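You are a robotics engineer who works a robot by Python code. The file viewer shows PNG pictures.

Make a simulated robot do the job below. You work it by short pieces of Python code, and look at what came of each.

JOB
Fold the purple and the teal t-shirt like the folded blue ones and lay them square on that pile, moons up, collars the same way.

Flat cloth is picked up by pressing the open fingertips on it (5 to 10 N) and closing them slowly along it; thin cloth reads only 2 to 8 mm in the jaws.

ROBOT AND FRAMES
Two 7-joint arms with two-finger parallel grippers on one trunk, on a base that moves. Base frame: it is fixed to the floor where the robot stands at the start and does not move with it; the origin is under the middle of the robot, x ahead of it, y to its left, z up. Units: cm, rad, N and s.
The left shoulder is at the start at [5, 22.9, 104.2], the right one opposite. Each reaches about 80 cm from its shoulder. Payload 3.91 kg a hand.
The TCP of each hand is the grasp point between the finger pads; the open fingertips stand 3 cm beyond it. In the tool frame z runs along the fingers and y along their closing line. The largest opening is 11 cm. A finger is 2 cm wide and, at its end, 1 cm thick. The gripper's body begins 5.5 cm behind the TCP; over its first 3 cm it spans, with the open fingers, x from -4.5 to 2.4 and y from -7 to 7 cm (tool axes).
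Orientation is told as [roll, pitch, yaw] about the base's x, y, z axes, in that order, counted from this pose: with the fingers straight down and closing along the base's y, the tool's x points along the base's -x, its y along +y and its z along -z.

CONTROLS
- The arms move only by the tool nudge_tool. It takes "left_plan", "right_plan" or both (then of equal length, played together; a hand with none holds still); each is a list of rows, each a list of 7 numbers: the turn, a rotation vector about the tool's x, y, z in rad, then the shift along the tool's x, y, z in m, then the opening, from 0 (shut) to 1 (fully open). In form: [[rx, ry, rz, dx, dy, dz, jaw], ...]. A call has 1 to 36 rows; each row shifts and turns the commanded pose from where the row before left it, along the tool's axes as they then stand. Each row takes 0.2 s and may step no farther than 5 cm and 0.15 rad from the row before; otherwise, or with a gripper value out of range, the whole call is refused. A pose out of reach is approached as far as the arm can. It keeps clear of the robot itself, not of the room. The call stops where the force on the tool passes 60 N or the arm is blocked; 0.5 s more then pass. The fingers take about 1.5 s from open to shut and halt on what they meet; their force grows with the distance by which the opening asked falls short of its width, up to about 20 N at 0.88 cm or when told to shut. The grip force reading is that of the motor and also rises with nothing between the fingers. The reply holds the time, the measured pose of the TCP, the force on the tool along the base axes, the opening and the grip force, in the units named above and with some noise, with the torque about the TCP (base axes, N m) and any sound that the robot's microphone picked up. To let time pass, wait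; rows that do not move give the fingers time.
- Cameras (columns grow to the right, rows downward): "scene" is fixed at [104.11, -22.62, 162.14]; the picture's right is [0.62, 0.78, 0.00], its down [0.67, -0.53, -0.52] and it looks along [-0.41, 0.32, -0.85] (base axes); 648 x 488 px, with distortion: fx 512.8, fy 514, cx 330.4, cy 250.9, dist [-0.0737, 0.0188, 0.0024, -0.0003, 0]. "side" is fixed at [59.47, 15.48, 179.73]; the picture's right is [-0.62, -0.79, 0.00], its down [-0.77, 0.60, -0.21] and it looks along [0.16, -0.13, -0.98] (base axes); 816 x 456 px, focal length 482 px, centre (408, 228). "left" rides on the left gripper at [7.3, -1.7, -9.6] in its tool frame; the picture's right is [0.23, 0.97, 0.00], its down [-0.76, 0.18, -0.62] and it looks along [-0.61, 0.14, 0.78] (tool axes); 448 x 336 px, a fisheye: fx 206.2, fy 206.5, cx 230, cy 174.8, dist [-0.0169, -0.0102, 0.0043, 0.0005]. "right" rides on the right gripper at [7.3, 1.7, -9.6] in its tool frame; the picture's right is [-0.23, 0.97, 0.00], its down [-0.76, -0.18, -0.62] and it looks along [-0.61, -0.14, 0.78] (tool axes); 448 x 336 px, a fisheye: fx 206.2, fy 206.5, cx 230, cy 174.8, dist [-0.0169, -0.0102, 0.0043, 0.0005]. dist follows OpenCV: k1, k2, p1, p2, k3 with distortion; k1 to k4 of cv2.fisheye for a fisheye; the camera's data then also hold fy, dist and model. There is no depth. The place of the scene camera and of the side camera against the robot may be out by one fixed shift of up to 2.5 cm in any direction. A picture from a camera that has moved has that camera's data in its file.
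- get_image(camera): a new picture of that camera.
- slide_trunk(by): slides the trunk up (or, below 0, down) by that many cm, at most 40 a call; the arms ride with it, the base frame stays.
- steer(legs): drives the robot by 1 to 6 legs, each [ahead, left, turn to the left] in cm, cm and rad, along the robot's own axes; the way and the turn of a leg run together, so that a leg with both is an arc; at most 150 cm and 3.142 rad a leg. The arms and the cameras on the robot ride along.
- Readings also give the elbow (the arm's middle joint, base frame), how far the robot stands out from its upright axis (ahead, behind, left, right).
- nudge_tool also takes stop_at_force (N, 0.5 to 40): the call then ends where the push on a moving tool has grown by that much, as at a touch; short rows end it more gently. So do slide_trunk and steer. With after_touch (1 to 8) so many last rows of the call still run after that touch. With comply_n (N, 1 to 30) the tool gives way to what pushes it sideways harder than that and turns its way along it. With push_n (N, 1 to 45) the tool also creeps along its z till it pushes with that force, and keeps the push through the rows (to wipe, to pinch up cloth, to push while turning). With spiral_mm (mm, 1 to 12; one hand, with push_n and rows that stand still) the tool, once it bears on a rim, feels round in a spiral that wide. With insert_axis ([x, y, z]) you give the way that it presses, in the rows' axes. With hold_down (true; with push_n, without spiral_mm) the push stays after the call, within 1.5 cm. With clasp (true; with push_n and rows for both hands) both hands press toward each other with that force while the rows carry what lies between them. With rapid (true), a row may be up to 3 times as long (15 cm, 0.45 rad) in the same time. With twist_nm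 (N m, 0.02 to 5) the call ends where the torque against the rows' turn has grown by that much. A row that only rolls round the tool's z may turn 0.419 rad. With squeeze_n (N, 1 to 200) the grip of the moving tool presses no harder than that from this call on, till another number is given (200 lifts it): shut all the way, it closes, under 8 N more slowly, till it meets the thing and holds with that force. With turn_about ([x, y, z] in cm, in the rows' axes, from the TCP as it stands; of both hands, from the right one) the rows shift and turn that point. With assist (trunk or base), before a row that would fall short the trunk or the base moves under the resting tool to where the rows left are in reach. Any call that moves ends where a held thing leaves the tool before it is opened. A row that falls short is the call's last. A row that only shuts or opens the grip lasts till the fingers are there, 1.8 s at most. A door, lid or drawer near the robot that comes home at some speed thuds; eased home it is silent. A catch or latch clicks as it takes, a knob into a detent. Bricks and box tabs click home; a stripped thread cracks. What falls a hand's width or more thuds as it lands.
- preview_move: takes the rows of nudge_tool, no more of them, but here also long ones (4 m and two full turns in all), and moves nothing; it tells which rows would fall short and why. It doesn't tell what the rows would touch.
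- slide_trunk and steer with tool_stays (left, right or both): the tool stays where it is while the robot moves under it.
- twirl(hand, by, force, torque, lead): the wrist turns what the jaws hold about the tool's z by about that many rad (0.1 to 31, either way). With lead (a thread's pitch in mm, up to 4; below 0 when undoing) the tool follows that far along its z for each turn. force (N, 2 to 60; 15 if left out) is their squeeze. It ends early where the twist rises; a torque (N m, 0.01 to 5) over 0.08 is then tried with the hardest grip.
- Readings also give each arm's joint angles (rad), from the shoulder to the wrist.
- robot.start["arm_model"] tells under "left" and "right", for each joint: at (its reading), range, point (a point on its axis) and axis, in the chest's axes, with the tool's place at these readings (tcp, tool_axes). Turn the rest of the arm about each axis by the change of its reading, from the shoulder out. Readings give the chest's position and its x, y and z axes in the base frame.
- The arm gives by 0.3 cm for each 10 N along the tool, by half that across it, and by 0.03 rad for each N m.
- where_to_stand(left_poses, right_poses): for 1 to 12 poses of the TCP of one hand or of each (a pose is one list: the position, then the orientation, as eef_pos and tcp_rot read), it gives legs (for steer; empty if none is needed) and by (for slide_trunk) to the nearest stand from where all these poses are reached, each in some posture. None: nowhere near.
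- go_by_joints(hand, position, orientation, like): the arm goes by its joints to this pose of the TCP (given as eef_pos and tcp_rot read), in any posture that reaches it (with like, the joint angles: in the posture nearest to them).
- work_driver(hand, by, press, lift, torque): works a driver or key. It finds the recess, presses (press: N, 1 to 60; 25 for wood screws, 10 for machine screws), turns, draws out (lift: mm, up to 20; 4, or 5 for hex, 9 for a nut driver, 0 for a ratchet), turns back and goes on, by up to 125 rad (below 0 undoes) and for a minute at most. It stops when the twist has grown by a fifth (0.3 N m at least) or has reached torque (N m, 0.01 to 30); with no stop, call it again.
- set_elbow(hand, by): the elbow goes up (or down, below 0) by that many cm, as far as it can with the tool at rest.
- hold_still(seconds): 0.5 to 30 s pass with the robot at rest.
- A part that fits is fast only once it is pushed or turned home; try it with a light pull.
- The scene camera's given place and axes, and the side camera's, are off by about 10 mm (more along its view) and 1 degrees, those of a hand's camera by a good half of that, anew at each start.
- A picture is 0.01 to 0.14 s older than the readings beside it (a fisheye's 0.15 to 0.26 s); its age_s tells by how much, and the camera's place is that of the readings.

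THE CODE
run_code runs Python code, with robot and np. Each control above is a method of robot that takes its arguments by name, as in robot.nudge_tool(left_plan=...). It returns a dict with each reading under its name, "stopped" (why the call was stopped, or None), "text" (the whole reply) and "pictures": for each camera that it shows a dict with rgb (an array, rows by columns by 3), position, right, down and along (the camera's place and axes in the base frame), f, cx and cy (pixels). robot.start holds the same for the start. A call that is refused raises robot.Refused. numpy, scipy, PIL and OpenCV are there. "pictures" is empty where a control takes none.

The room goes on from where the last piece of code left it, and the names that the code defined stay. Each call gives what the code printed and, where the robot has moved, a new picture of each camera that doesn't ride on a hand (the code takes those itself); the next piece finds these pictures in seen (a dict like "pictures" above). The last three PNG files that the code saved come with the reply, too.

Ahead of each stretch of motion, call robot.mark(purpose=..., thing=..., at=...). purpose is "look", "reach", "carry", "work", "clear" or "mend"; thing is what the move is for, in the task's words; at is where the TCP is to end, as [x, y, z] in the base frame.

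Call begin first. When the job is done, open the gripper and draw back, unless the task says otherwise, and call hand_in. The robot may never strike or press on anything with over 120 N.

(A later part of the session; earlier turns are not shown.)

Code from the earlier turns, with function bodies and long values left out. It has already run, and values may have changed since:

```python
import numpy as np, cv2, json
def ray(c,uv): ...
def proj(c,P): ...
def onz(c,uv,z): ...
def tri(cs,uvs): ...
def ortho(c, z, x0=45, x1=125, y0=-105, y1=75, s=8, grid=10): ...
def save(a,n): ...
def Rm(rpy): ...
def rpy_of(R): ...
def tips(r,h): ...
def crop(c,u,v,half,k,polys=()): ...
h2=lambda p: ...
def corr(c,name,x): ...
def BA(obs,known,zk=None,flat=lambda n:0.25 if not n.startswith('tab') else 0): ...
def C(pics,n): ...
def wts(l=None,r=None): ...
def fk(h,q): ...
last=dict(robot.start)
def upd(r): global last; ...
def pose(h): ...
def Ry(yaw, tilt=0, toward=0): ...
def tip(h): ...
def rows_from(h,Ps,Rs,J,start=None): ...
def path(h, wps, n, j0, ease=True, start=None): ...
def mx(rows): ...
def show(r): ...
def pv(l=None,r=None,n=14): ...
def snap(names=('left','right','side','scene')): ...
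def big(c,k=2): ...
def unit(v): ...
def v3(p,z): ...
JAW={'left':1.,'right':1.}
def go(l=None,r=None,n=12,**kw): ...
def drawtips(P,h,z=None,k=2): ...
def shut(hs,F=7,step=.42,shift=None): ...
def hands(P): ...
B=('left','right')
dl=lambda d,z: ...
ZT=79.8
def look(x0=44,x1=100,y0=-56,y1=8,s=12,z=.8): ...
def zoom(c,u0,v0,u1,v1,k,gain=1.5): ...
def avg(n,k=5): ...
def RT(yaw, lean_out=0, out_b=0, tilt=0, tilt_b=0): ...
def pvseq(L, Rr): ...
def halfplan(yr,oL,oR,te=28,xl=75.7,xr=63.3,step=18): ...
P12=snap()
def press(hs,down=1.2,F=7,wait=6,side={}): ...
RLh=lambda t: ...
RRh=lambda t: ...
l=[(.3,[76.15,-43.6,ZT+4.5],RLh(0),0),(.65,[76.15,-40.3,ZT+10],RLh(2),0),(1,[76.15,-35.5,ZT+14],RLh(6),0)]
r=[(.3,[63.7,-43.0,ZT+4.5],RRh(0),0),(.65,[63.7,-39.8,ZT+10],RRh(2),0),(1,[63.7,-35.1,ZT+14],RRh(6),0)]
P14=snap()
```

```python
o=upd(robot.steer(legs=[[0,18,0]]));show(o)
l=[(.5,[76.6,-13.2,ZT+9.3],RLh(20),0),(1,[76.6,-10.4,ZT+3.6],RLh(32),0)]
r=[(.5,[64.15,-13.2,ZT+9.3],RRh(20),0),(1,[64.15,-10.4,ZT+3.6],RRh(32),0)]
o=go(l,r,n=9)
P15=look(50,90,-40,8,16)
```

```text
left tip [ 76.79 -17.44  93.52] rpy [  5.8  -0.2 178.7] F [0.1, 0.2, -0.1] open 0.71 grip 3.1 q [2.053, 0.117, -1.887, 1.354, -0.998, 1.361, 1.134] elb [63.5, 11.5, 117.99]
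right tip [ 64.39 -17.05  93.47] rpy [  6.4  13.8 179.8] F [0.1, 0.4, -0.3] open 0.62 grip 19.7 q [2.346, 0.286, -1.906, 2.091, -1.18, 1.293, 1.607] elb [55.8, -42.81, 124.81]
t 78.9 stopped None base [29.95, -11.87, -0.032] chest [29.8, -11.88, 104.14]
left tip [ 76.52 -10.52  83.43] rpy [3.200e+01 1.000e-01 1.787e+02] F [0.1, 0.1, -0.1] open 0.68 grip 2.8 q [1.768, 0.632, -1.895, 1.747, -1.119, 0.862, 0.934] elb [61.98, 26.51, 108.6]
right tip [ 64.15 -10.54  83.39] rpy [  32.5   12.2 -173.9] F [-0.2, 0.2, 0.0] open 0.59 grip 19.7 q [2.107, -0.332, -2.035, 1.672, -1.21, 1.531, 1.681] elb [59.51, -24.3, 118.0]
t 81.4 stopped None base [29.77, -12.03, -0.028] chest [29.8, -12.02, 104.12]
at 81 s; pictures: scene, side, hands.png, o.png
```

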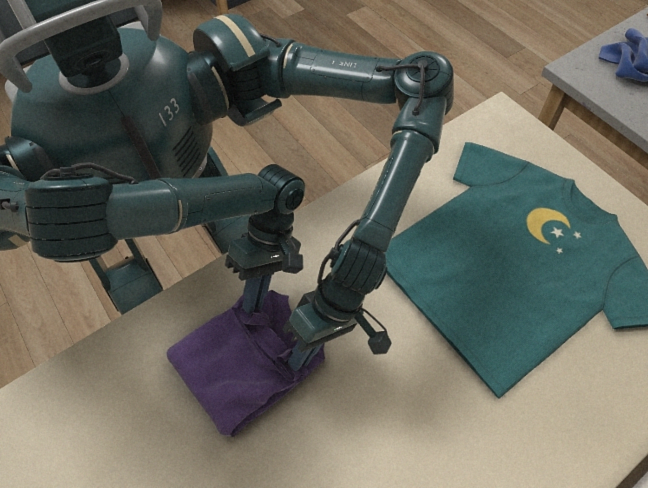

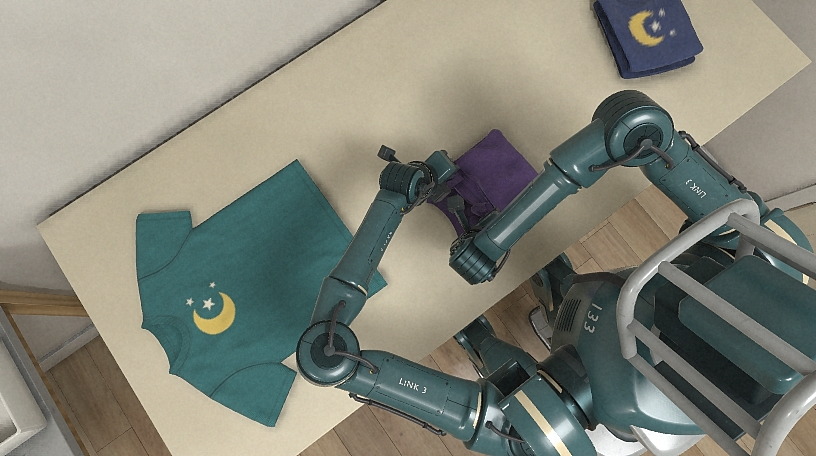

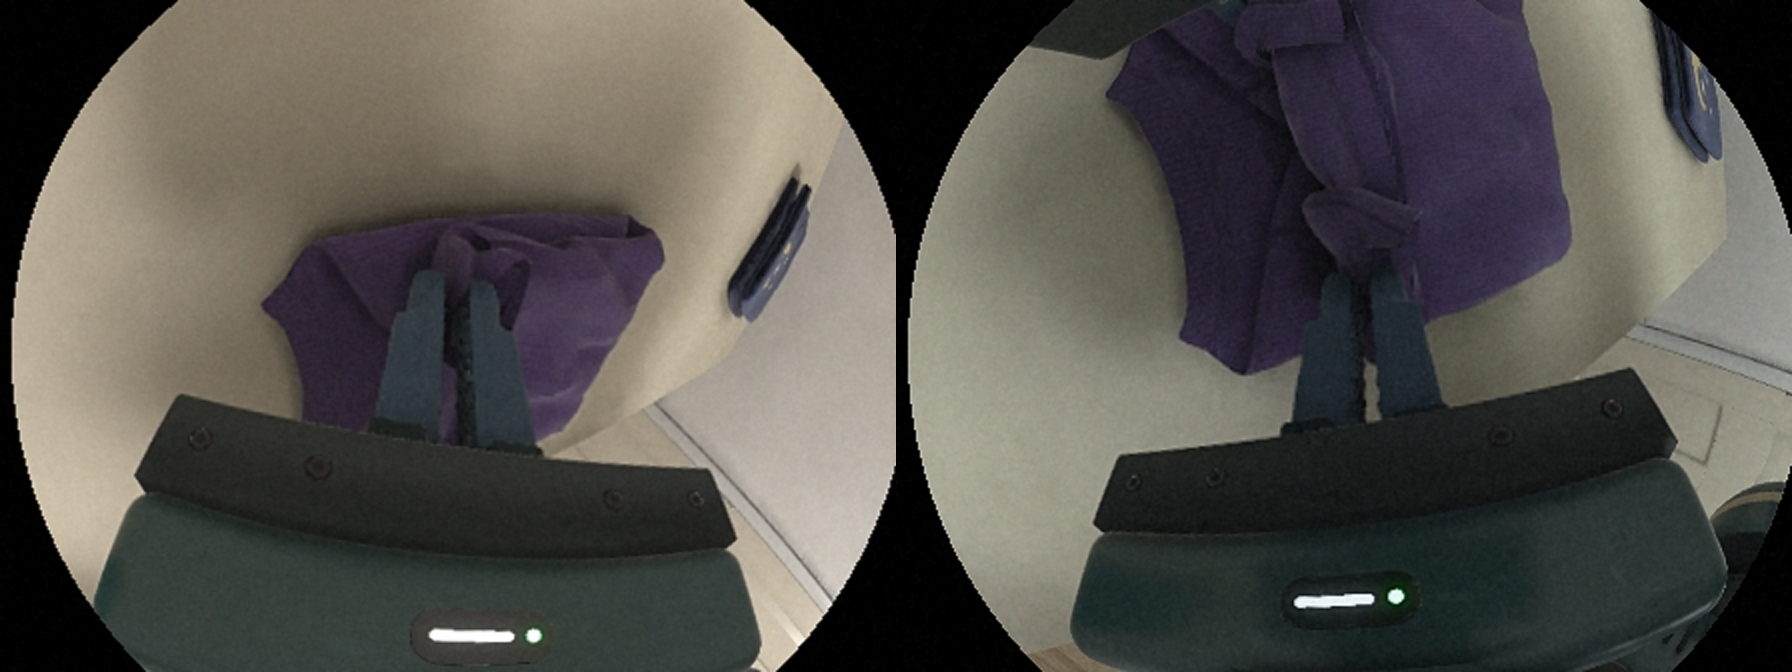

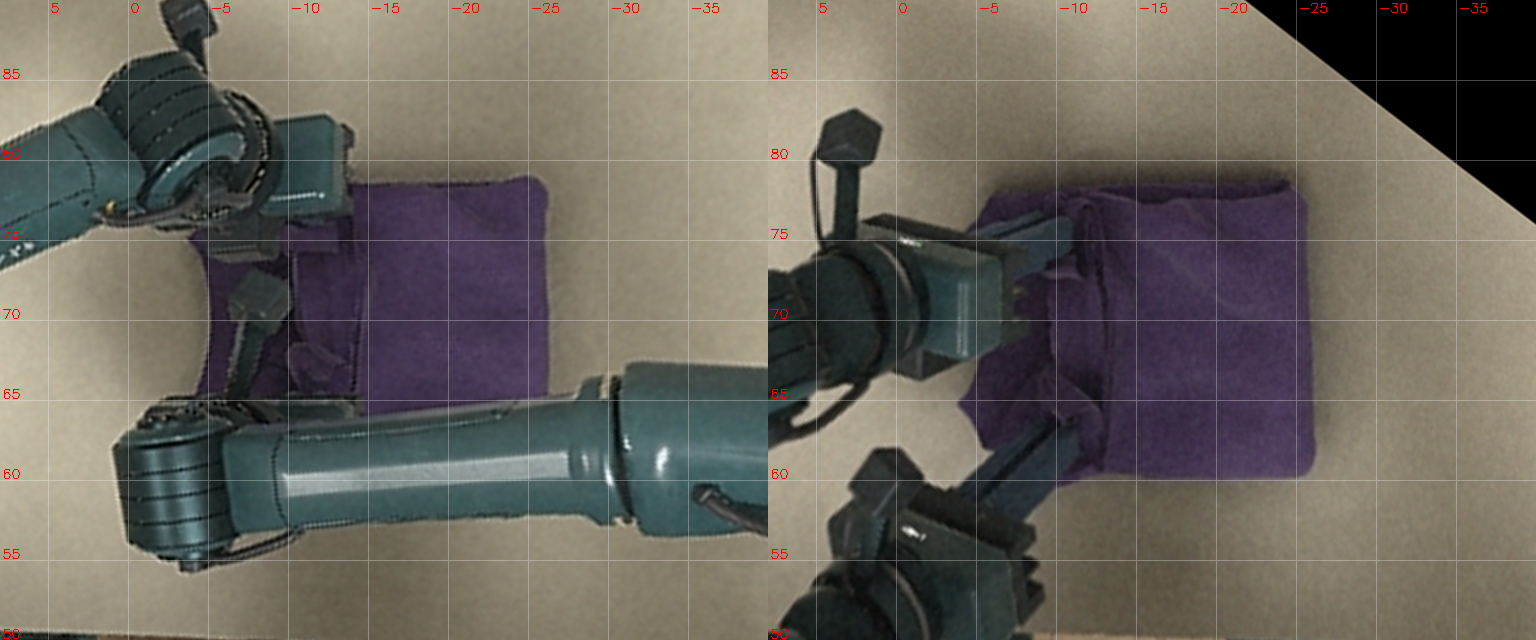

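```python
robot.mark(purpose="work",thing="purple t-shirt, let the hem down and stroke it flat",at=[70,-4,85])
l=[(.45,[76.4,-10.6,ZT+3.7],RLh(26),.3),(1,[76.2,-11.4,ZT+3.3],RLh(4),.56)]
r=[(.45,[64.1,-10.6,ZT+3.7],RRh(26),.3),(1,[64.1,-11.4,ZT+3.3],RRh(4),.56)]
o=go(l,r,n=8,ease=False)
P16=look(50,90,-40,8,16,z=2)
```

```text
left tip [ 76.28 -11.39  83.06] rpy [  3.7  -0.2 178.5] F [0.1, -0.1, 0.1] open 6.17 grip 0.1 q [1.943, 0.265, -2.03, 1.585, -1.166, 1.175, 1.171] elb [64.5, 16.0, 114.29]
right tip [ 64.02 -11.37  83.07] rpy [  4.4  13.5 179.6] F [0.1, 0.2, -0.2] open 6.17 grip 0.0 q [2.089, 0.054, -1.97, 2.028, -1.449, 1.175, 1.854] elb [61.29, -35.99, 118.82]
t 83.5 stopped None base [29.77, -12.02, -0.028] chest [29.8, -12.0, 104.08]
at 84 s; pictures: scene, side, hands.png, o.png
```

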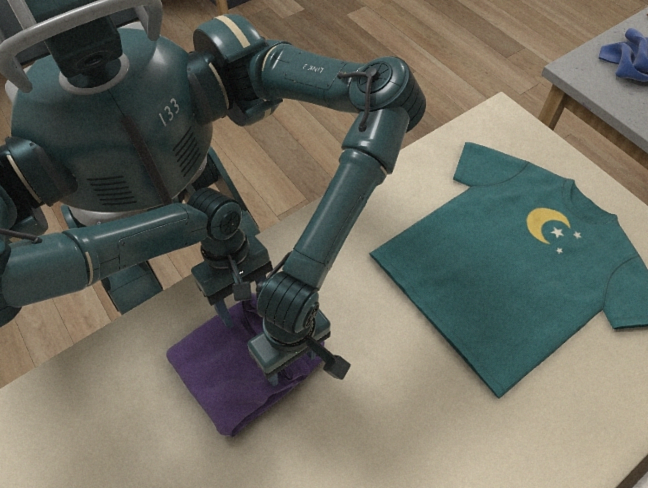

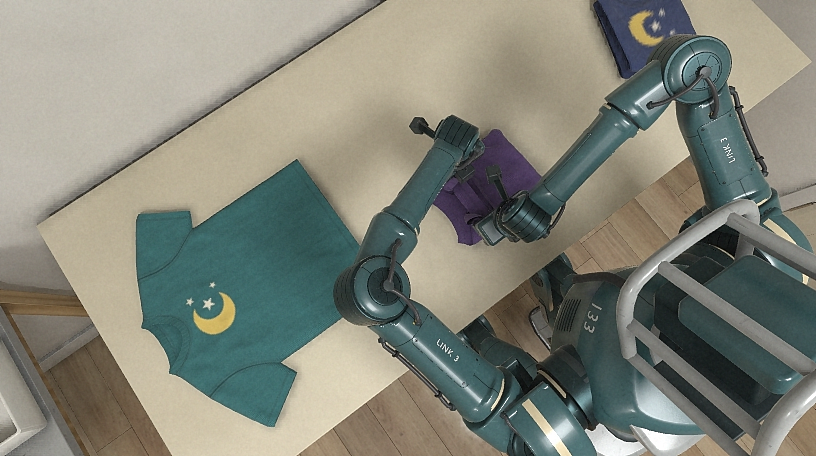

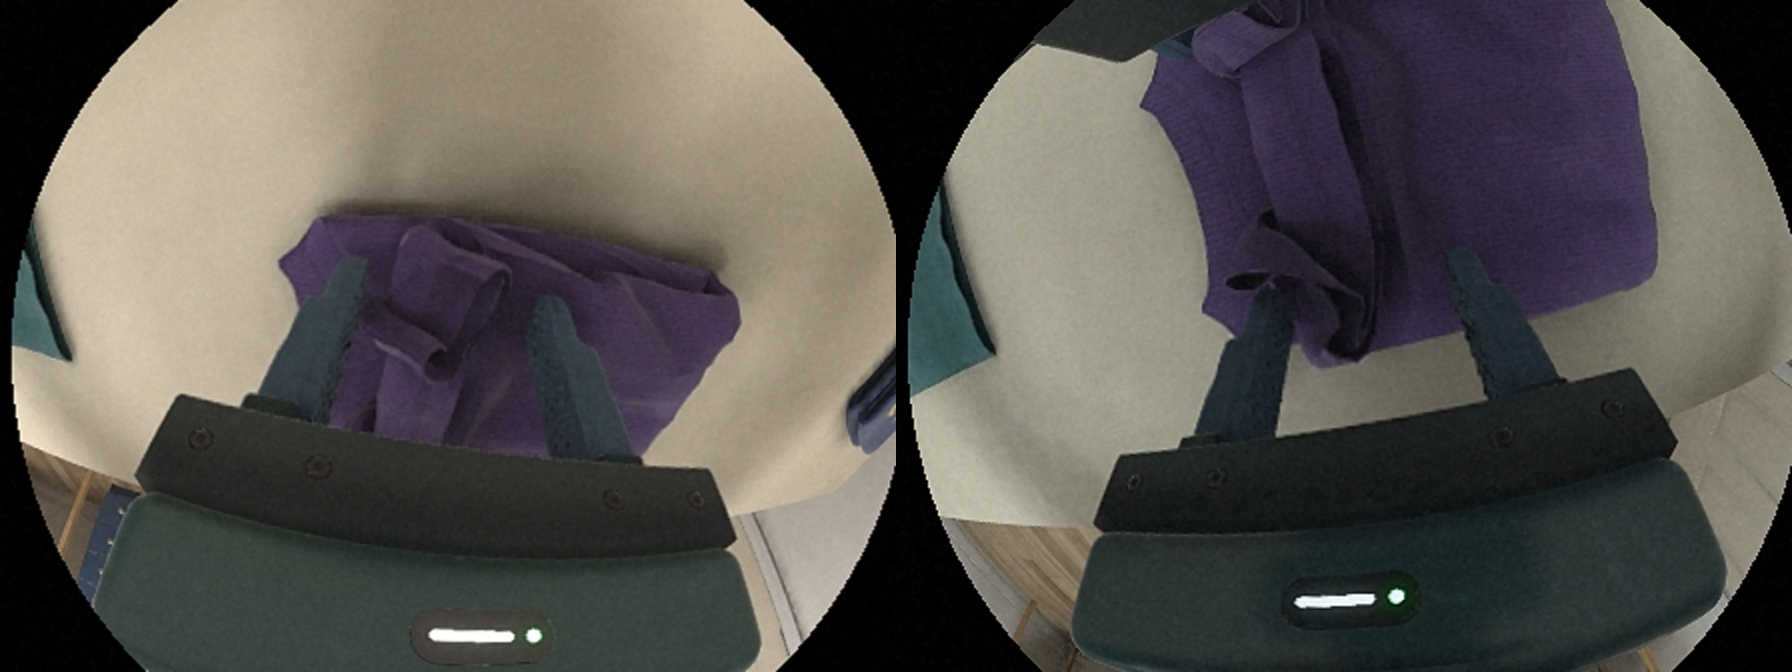

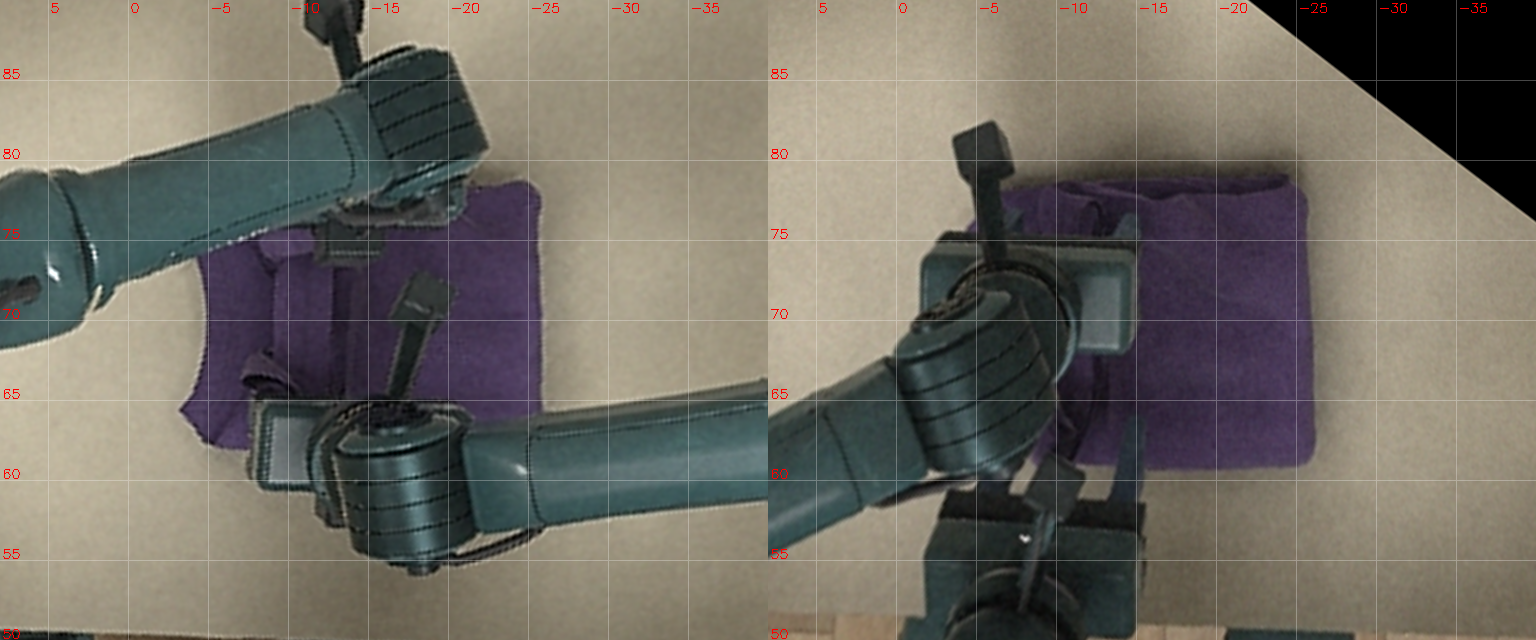

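```python
l=[(.14,[76.0,-10.3,ZT+2.2],RLh(0),.56),(.45,[76.0,-5.8,ZT+1.7],RLh(0),.56),(.72,[76.0,-1.2,ZT+1.6],RLh(0),.56),(1,[76.0,-1.5,ZT+7.5],RLh(-5),.5)]
r=[(.14,[64.2,-10.3,ZT+2.4],RRh(0),.56),(.45,[64.3,-5.8,ZT+1.85],RRh(0),.56),(.72,[64.4,-1.2,ZT+1.75],RRh(0),.56),(1,[64.0,-1.5,ZT+7.5],RRh(-5),.5)]
o=go(l,r,n=15,ease=False)
P17=look(50,90,-40,8,16,z=1.5)
```

```text
left tip [75.98 -1.38 87.29] rpy [-4.700e+00  1.000e-01  1.783e+02] F [0.3, 0.0, -0.1] open 5.61 grip 0.0 q [2.093, 0.454, -2.093, 1.719, -1.169, 1.332, 1.089] elb [61.41, 21.81, 117.6]
right tip [64.07 -1.53 87.37] rpy [ -5.1  13.7 177.2] F [0.1, 0.2, 0.1] open 5.46 grip 0.0 q [2.066, -0.084, -1.805, 1.819, -1.401, 1.183, 1.862] elb [61.29, -31.61, 118.42]
t 88.4 stopped None base [29.77, -12.03, -0.028] chest [29.81, -12.01, 104.2]
at 88 s; pictures: scene, side, hands.png, o.png
```

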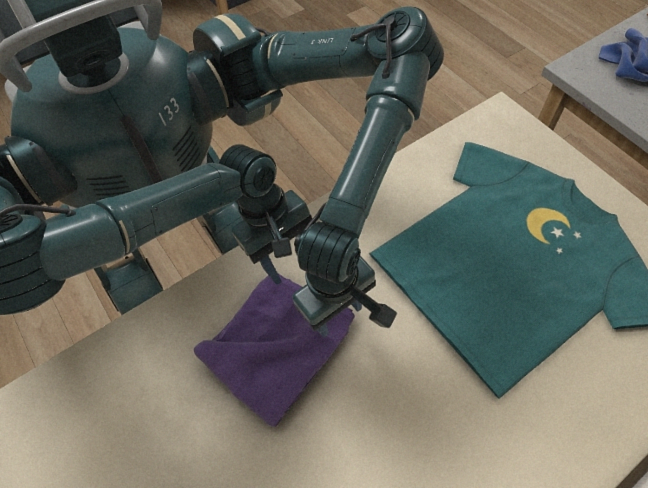

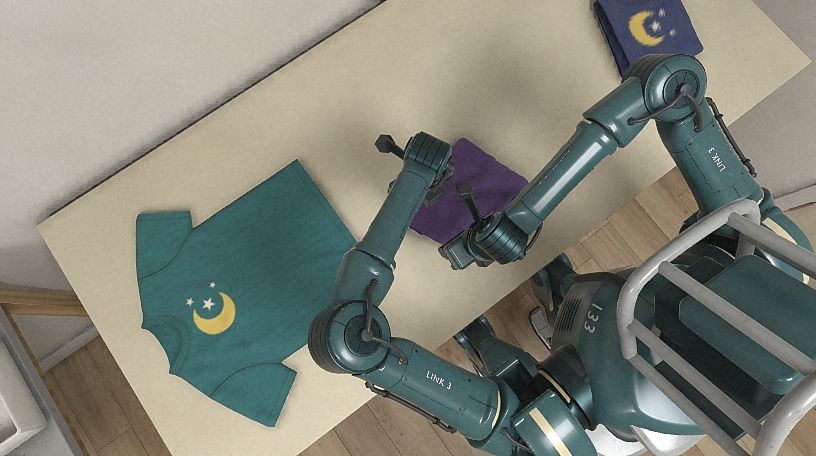

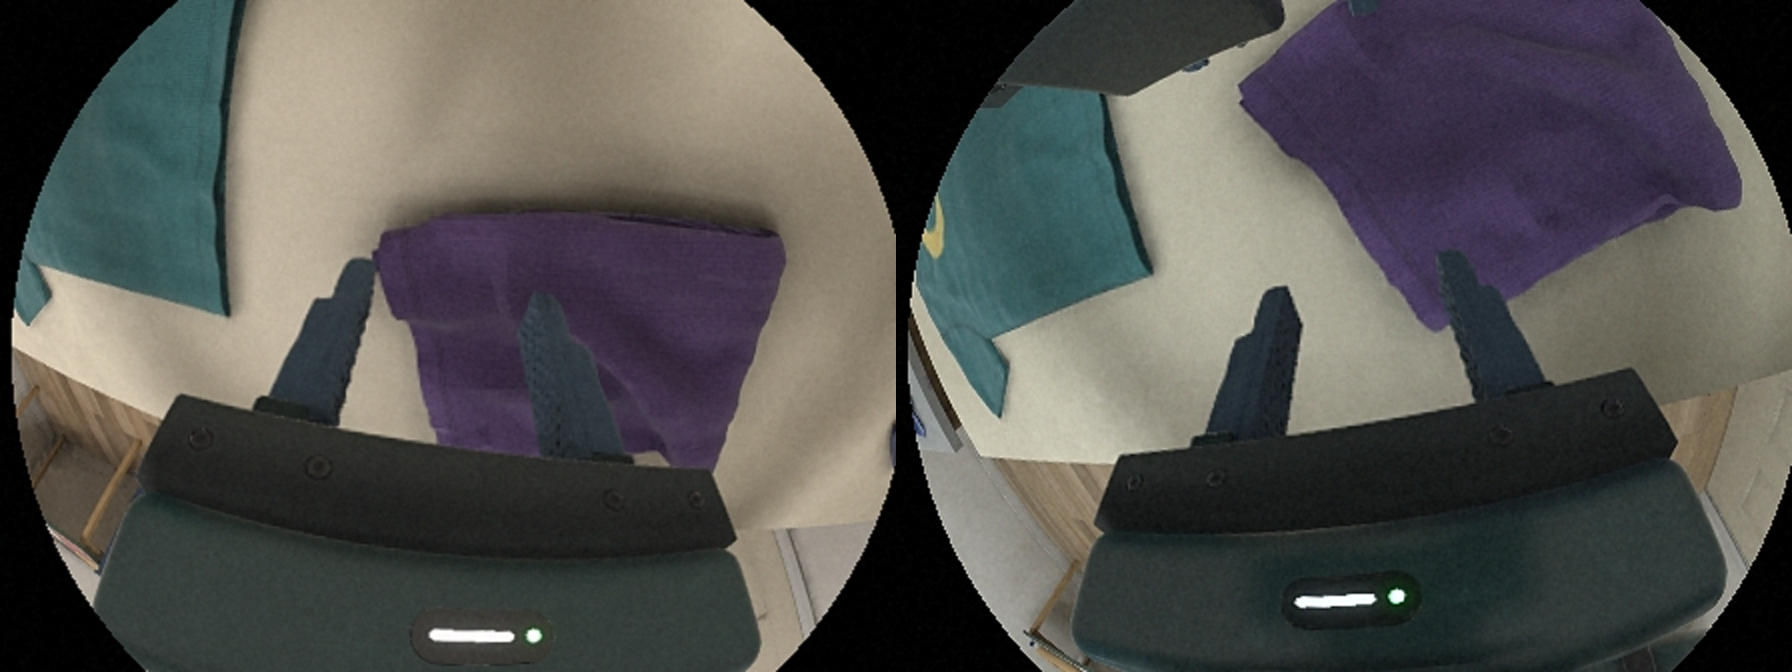

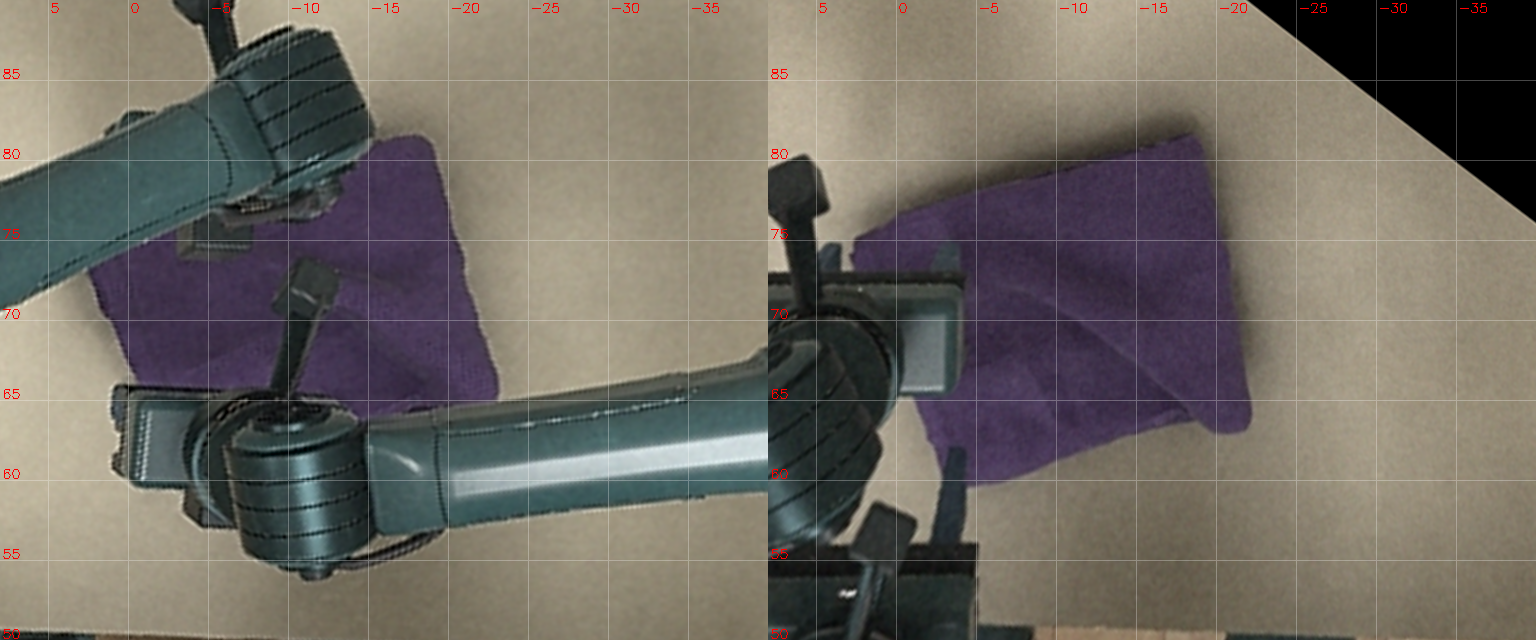

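```python
A={n:avg(n) for n in('left','right','side','scene')}
def br(a,g=1.5): return np.clip(a.astype(float)*g,0,255).astype(np.uint8)
save(np.vstack([np.hstack([br(ortho(C(A,n),ZT+1.6,54,88,-28,8,20,5),1.7) for n in ns]) for ns in(('left','right'),('side','scene'))]),'o.png')
save(np.hstack([zoom(A['left'],175,90,405,250,4,2.0),zoom(A['scene'],185,270,370,430,4,1.7)]),'z.png')
```

```text
at 88 s; pictures: o.png, z.png
```

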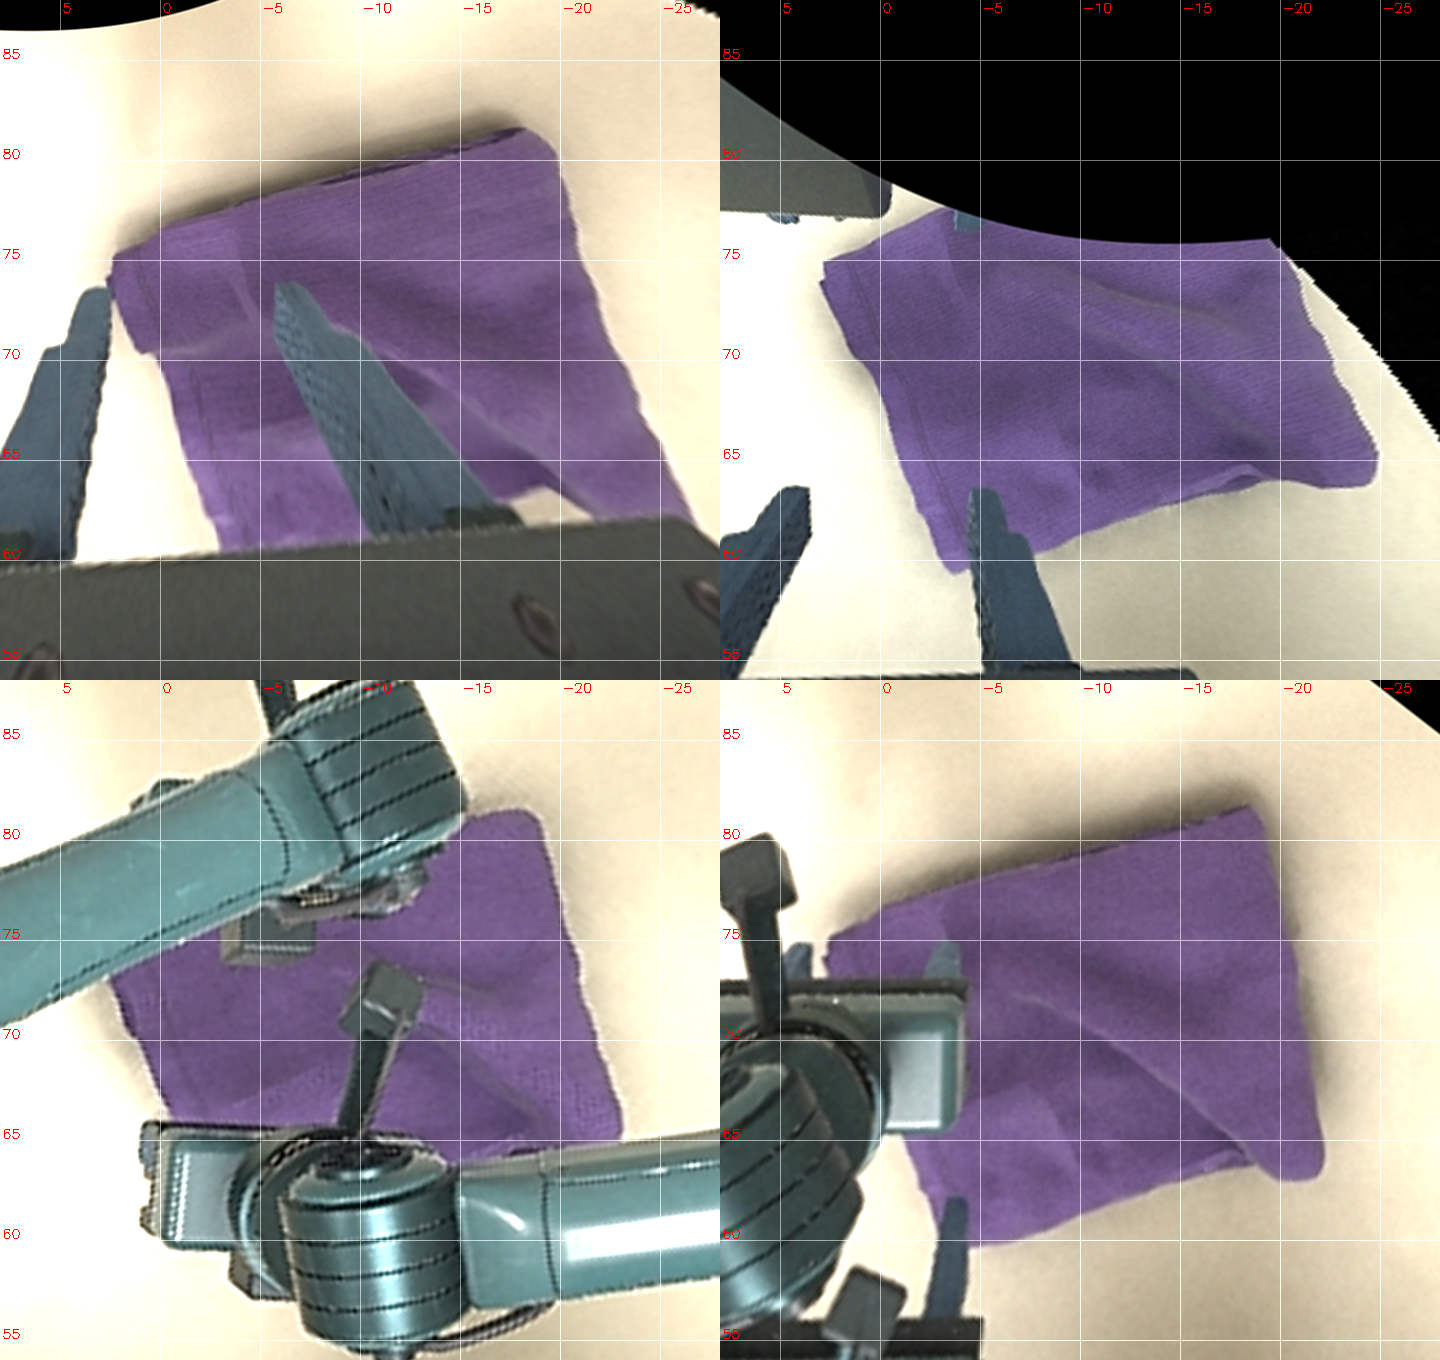

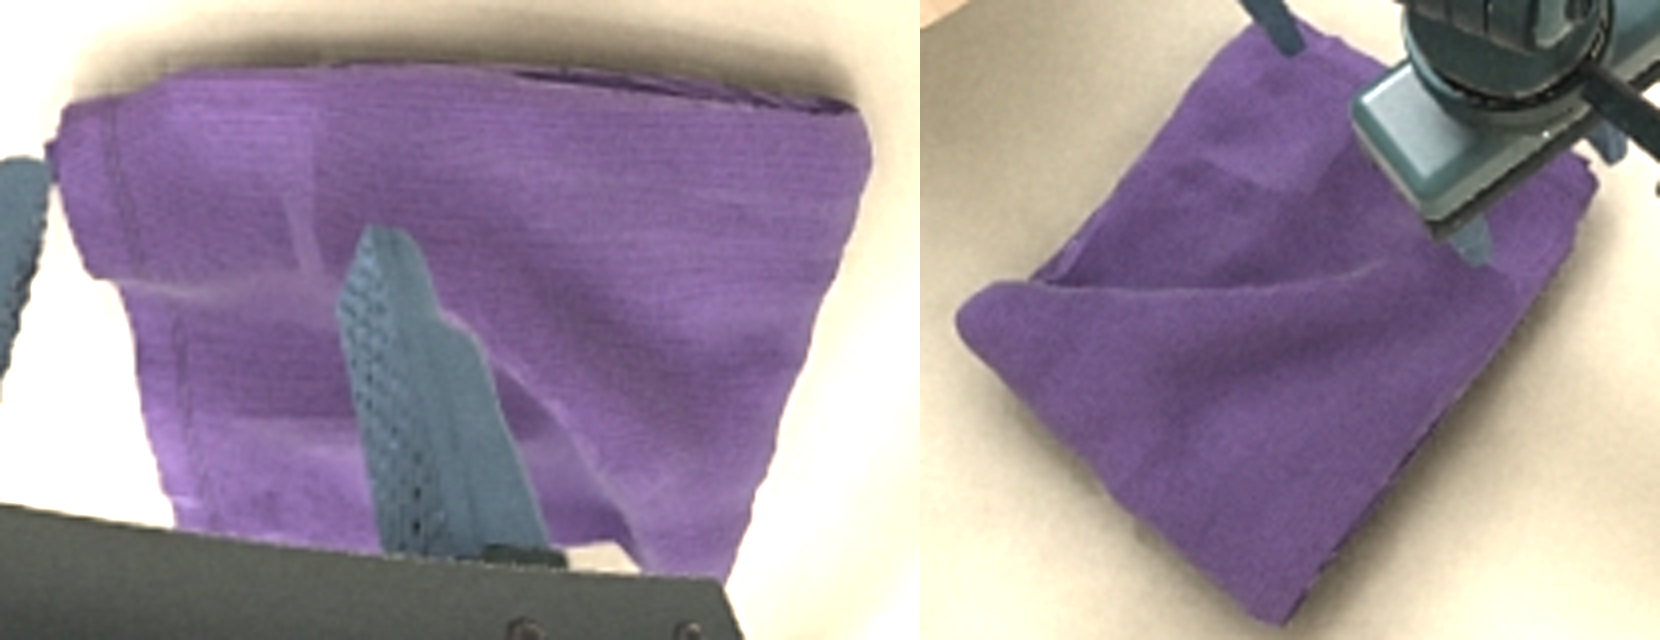

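```python
save(np.hstack([zoom(P14['left'],320,70,440,205,6,1.6),zoom(A['side'],585,0,715,135,6,1.3)]),'z.png')
save(np.vstack([np.hstack([br(ortho(c,z,58,94,-86,-50,14,5),1.4) for c in (C(A,'side'),C(P14,'left'),C(P14,'right'))]) for z in(84.2,83.0)]),'o.png')
```

```text
at 88 s; pictures: z.png, o.png
```

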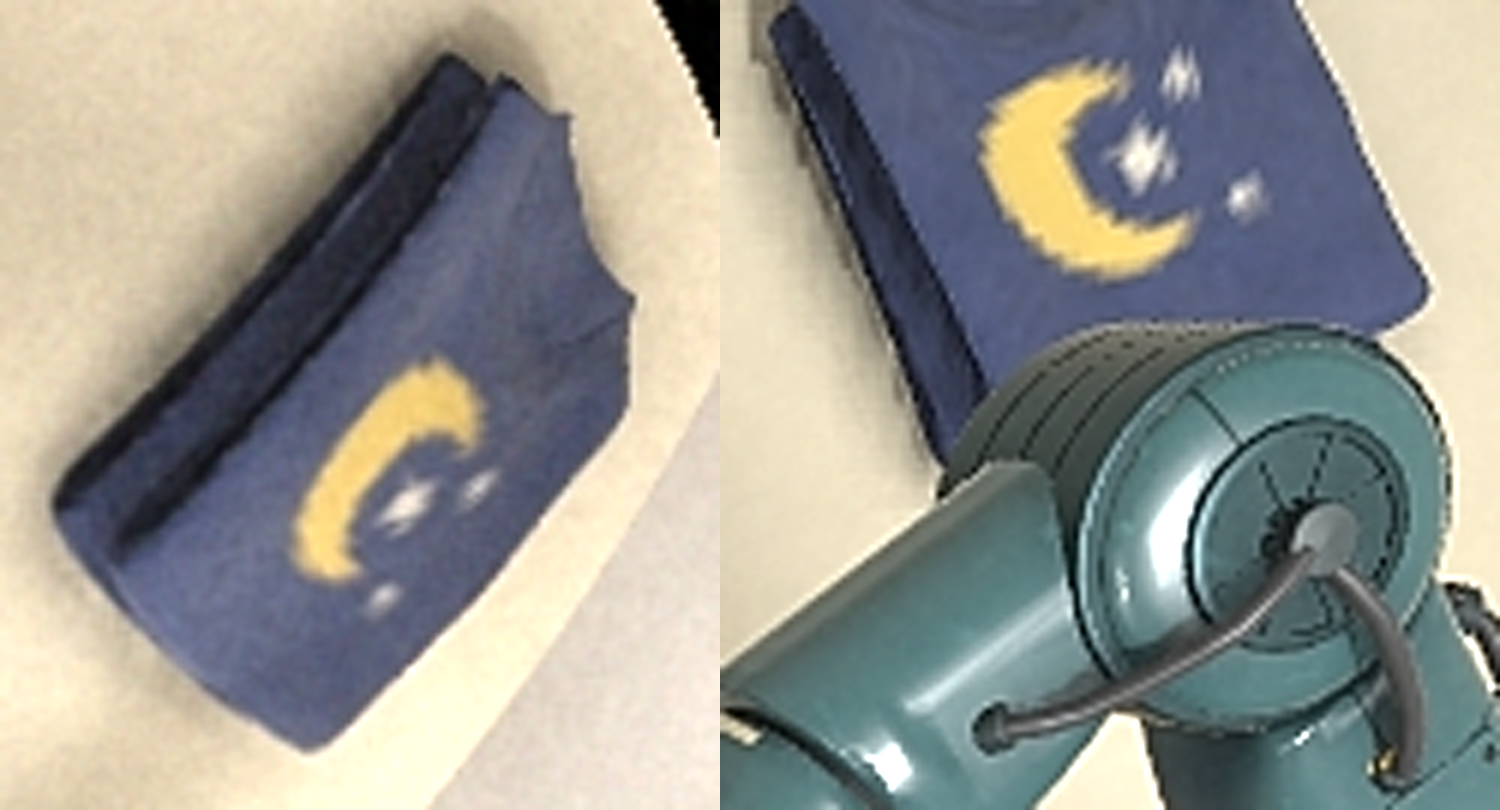

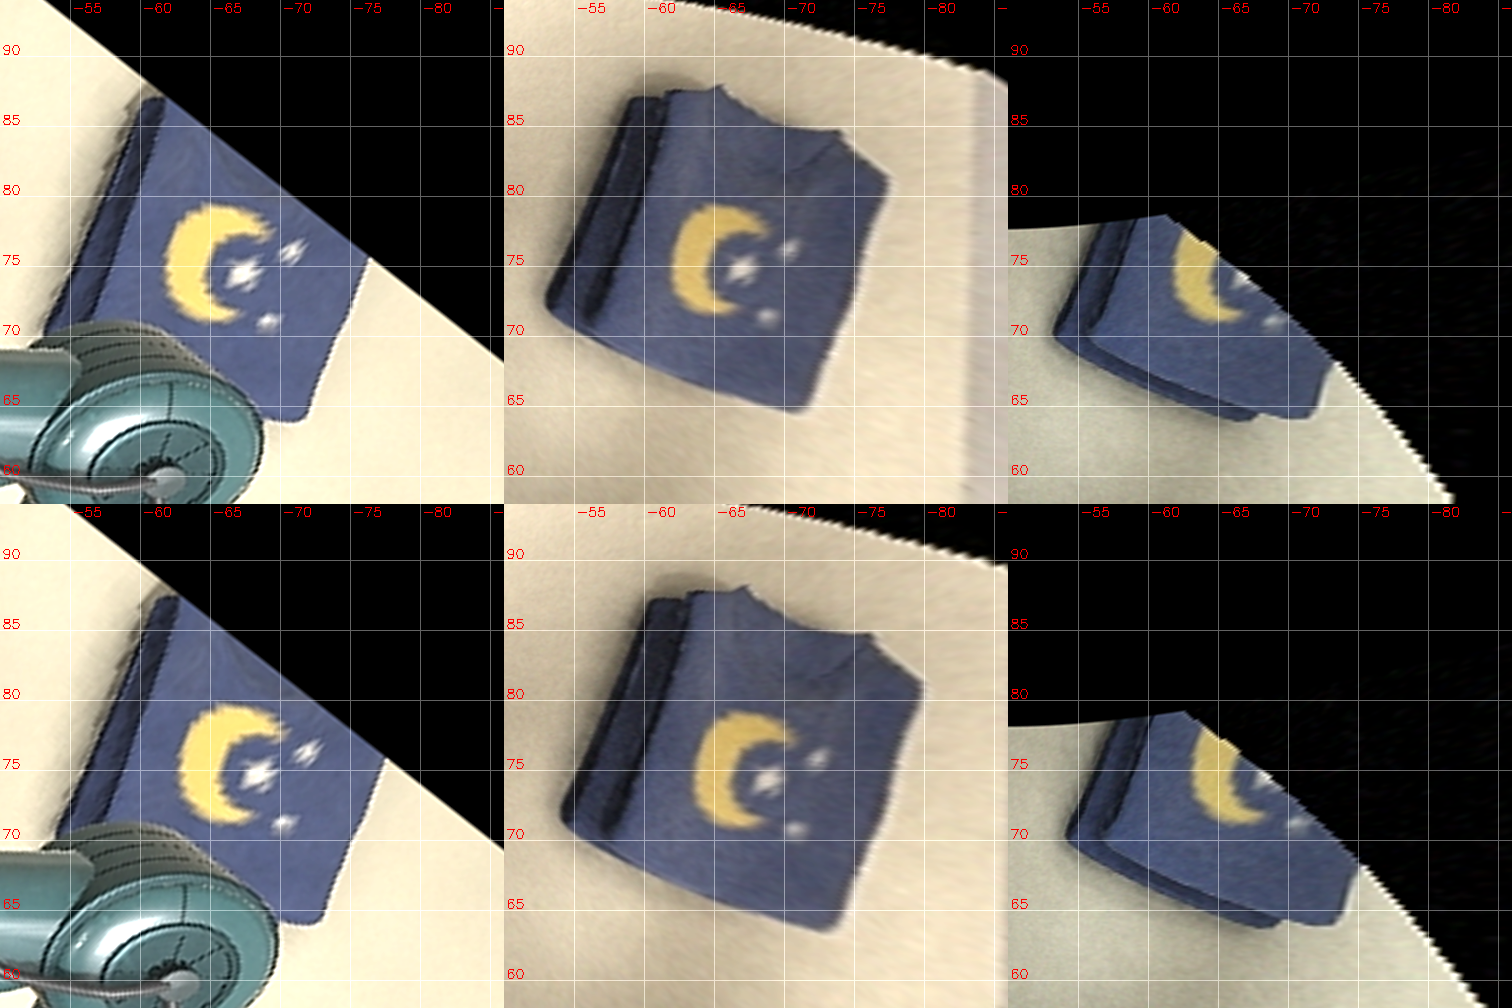

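```python
gL=np.array([78.46,-18.3]);gR=np.array([66.7,-20.45])
def RP(b,t=0,oL=4,oR=17):
    # pair axis bearing b (right hand -> left hand); t>0: fingers point toward b-90
    return RT(b+180,oL,b,t,b-90),RT(b+180,oR,b+180,t,b-90)
robot.mark(purpose="reach",thing="folded purple t-shirt, folded end",at=[72.6,-19.4,84])
RL,RR=RP(11.5,-5)
l=[(.65,[78,-14,ZT+6.8],RP(8,-5)[0],.42),(1,v3(gL+[.15,-.15],ZT+3.6),RL,4.2/11)]
r=[(.65,[65.7,-15.5,ZT+7.2],RP(8,-5)[1],.44),(1,v3(gR+[-.9,-.45],ZT+4.8),RR,4.6/11)]
o=go(l,r,n=11)
P18=snap()
def drawtips(P,h,z=None,k=2):
    c=C(P,h);im=big(c,k);az=pose(h)[1][:,2]
    for t in tips(last,h):
        cv2.polylines(im,[(proj(c,t)*k+(k-1)/2).round().astype(np.int32)],True,(255,255,0),1)
        t2=t+az*((z-t[:,2])/az[2])[:,None]
        cv2.polylines(im,[(proj(c,t2)*k+(k-1)/2).round().astype(np.int32)],True,(255,0,0),1)
    return im
save(br(np.hstack([drawtips(P18,'left',ZT+1.5),drawtips(P18,'right',ZT+2.5)]),1.4),'hands.png')
save(np.hstack([br(ortho(C(P18,n),ZT+1.6,54,88,-28,8,20,5),1.5) for n in('side','scene')]),'o.png')
```

```text
left tip [ 78.6  -18.51  83.36] rpy [  -5.1   -4.  -168.1] F [0.2, -0.1, 0.1] open 4.09 grip 0.1 q [1.859, -0.098, -2.025, 1.075, -1.031, 1.415, 1.272] elb [65.12, 4.82, 112.01]
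right tip [ 65.75 -20.94  84.49] rpy [  -5.3   17.  -170.3] F [0.0, 0.1, 0.0] open 4.56 grip 0.1 q [2.084, 0.593, -2.035, 2.316, -1.665, 1.047, 1.497] elb [57.0, -51.81, 116.49]
t 91.2 stopped None base [29.77, -12.03, -0.028] chest [29.81, -12.02, 104.19]
at 91 s; pictures: scene, side, hands.png, o.png
```

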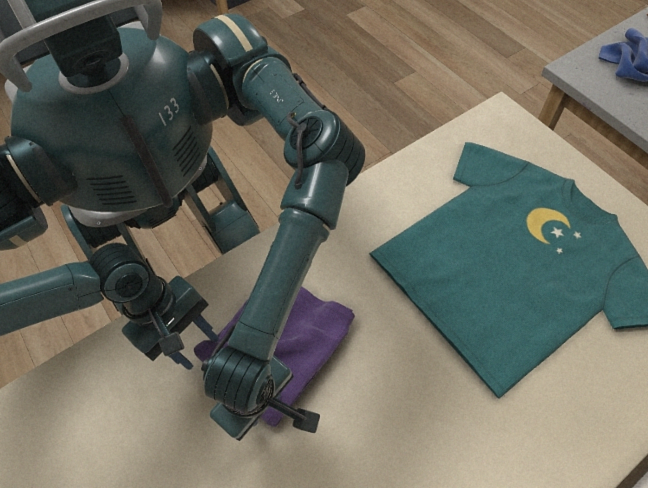

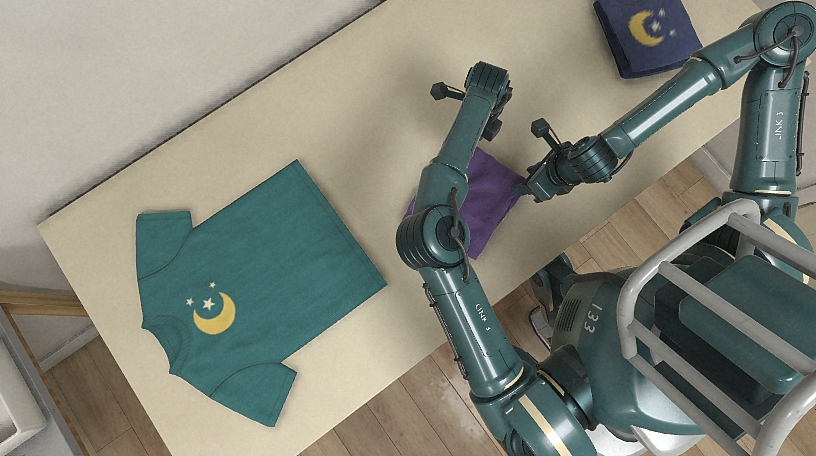

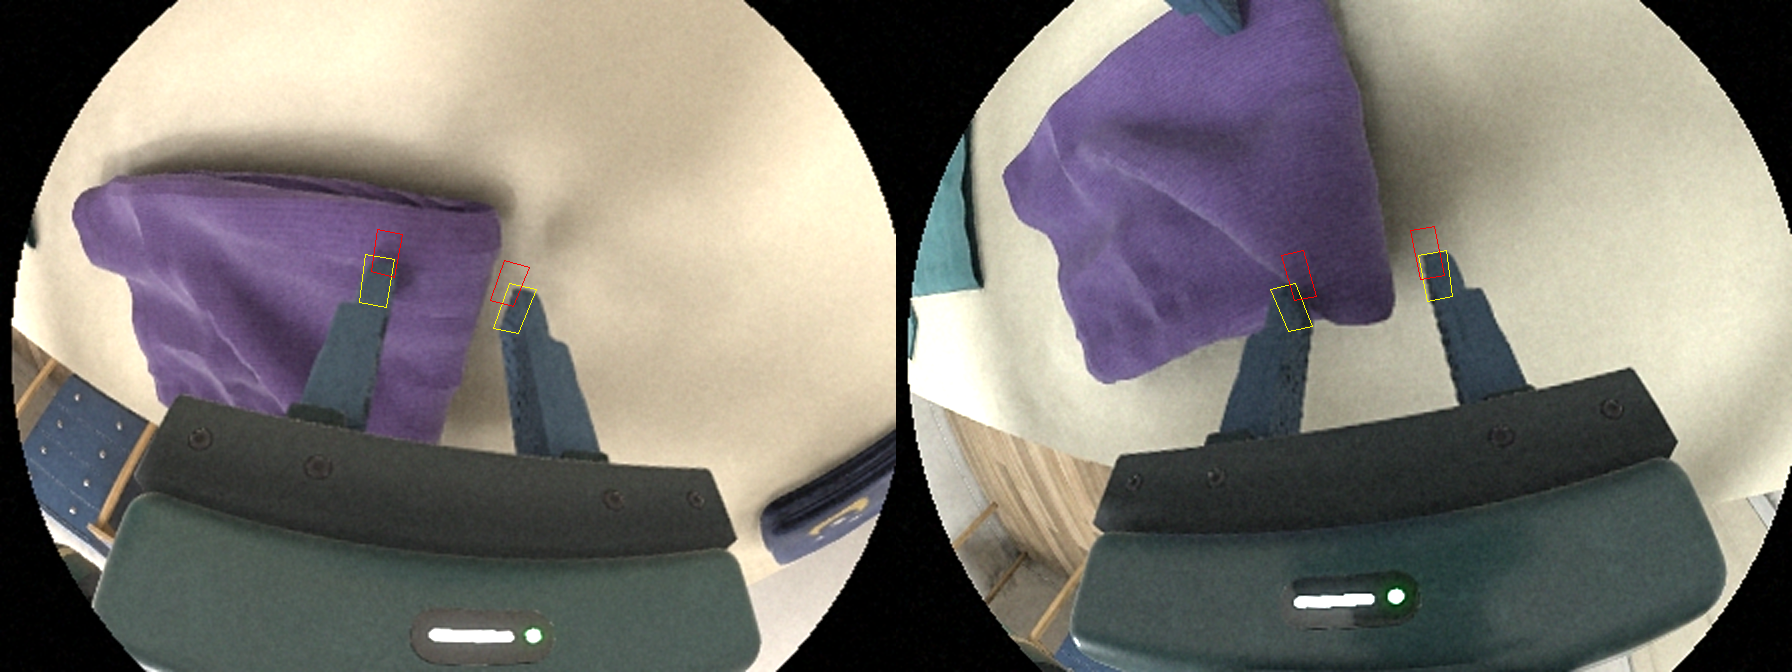

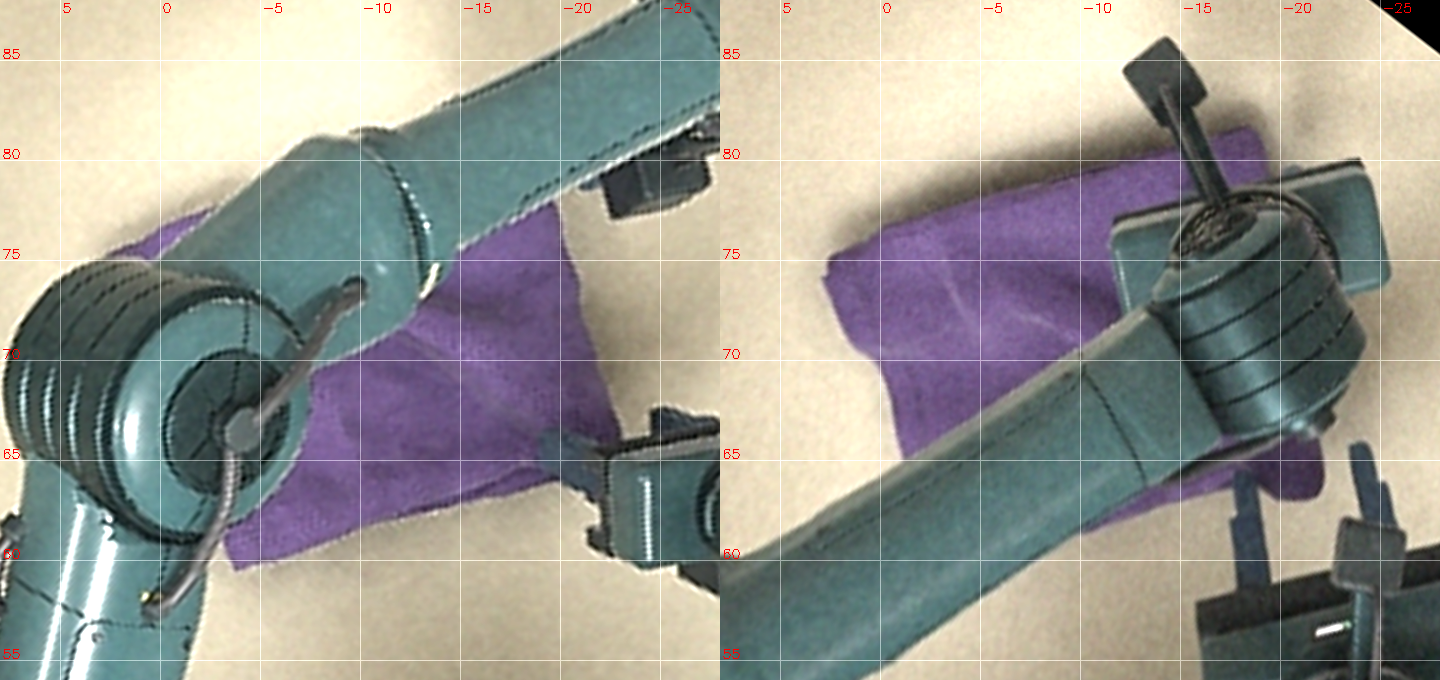

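```python
def press(hs,down=1.2,F=7,wait=6,side={},fwd={},n=3):
    a={h+'_plan':[[0,0,0,fwd.get(h,0)/100/n,side.get(h,0)/100/n,(down[h] if isinstance(down,dict) else down)/100/n,JAW[h]]]*n+[[0,0,0,0,0,0,JAW[h]]]*wait for h in hs}
    o=upd(robot.nudge_tool(**a,push_n=F));show(o);return o
o=press(B,down={'left':1.5,'right':2.7},side={'right':-.25,'left':-.1},fwd={'right':.3},n=4,wait=5)
P19=snap(B);save(br(np.hstack([big(P19['left']),big(P19['right'])]),1.4),'hands0.png')
if all(abs(last[h+'_wrist_force'][2])>3.5 for h in B):
    o=shut(B,step=.5)
P20=snap(B);save(br(np.hstack([big(P20['left']),big(P20['right'])]),1.4),'hands.png')
```

```text
left tip [ 78.4  -18.23  80.68] rpy [  -5.2   -3.9 -168. ] F [0.4, -1.2, 6.3] open 4.09 grip 0.0 q [1.817, -0.093, -2.051, 1.096, -1.061, 1.367, 1.286] elb [65.49, 4.9, 110.78]
right tip [ 67.15 -19.96  80.56] rpy [  -5.6   17.  -170.2] F [-1.2, -0.5, 4.7] open 4.56 grip 0.1 q [1.972, 0.536, -2.08, 2.25, -1.798, 1.004, 1.538] elb [59.1, -50.4, 114.12]
t 93.3 stopped None base [29.77, -12.03, -0.028] chest [29.74, -12.03, 104.18]
left tip [ 78.37 -18.19  80.75] rpy [  -5.2   -3.7 -168. ] F [-0.1, -1.0, 6.7] open 0.78 grip 16.4 q [1.82, -0.091, -2.049, 1.103, -1.063, 1.367, 1.292] elb [65.48, 5.02, 110.88]
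right tip [ 67.27 -19.78  80.69] rpy [  -5.8   17.7 -170.2] F [0.7, 2.4, 8.8] open 0.87 grip 19.4 q [1.97, 0.538, -2.077, 2.253, -1.812, 1.004, 1.546] elb [59.11, -50.4, 113.99]
t 96.8 stopped None base [29.77, -12.03, -0.028] chest [29.73, -11.99, 104.18]
at 97 s; pictures: scene, side, hands0.png, hands.png
```

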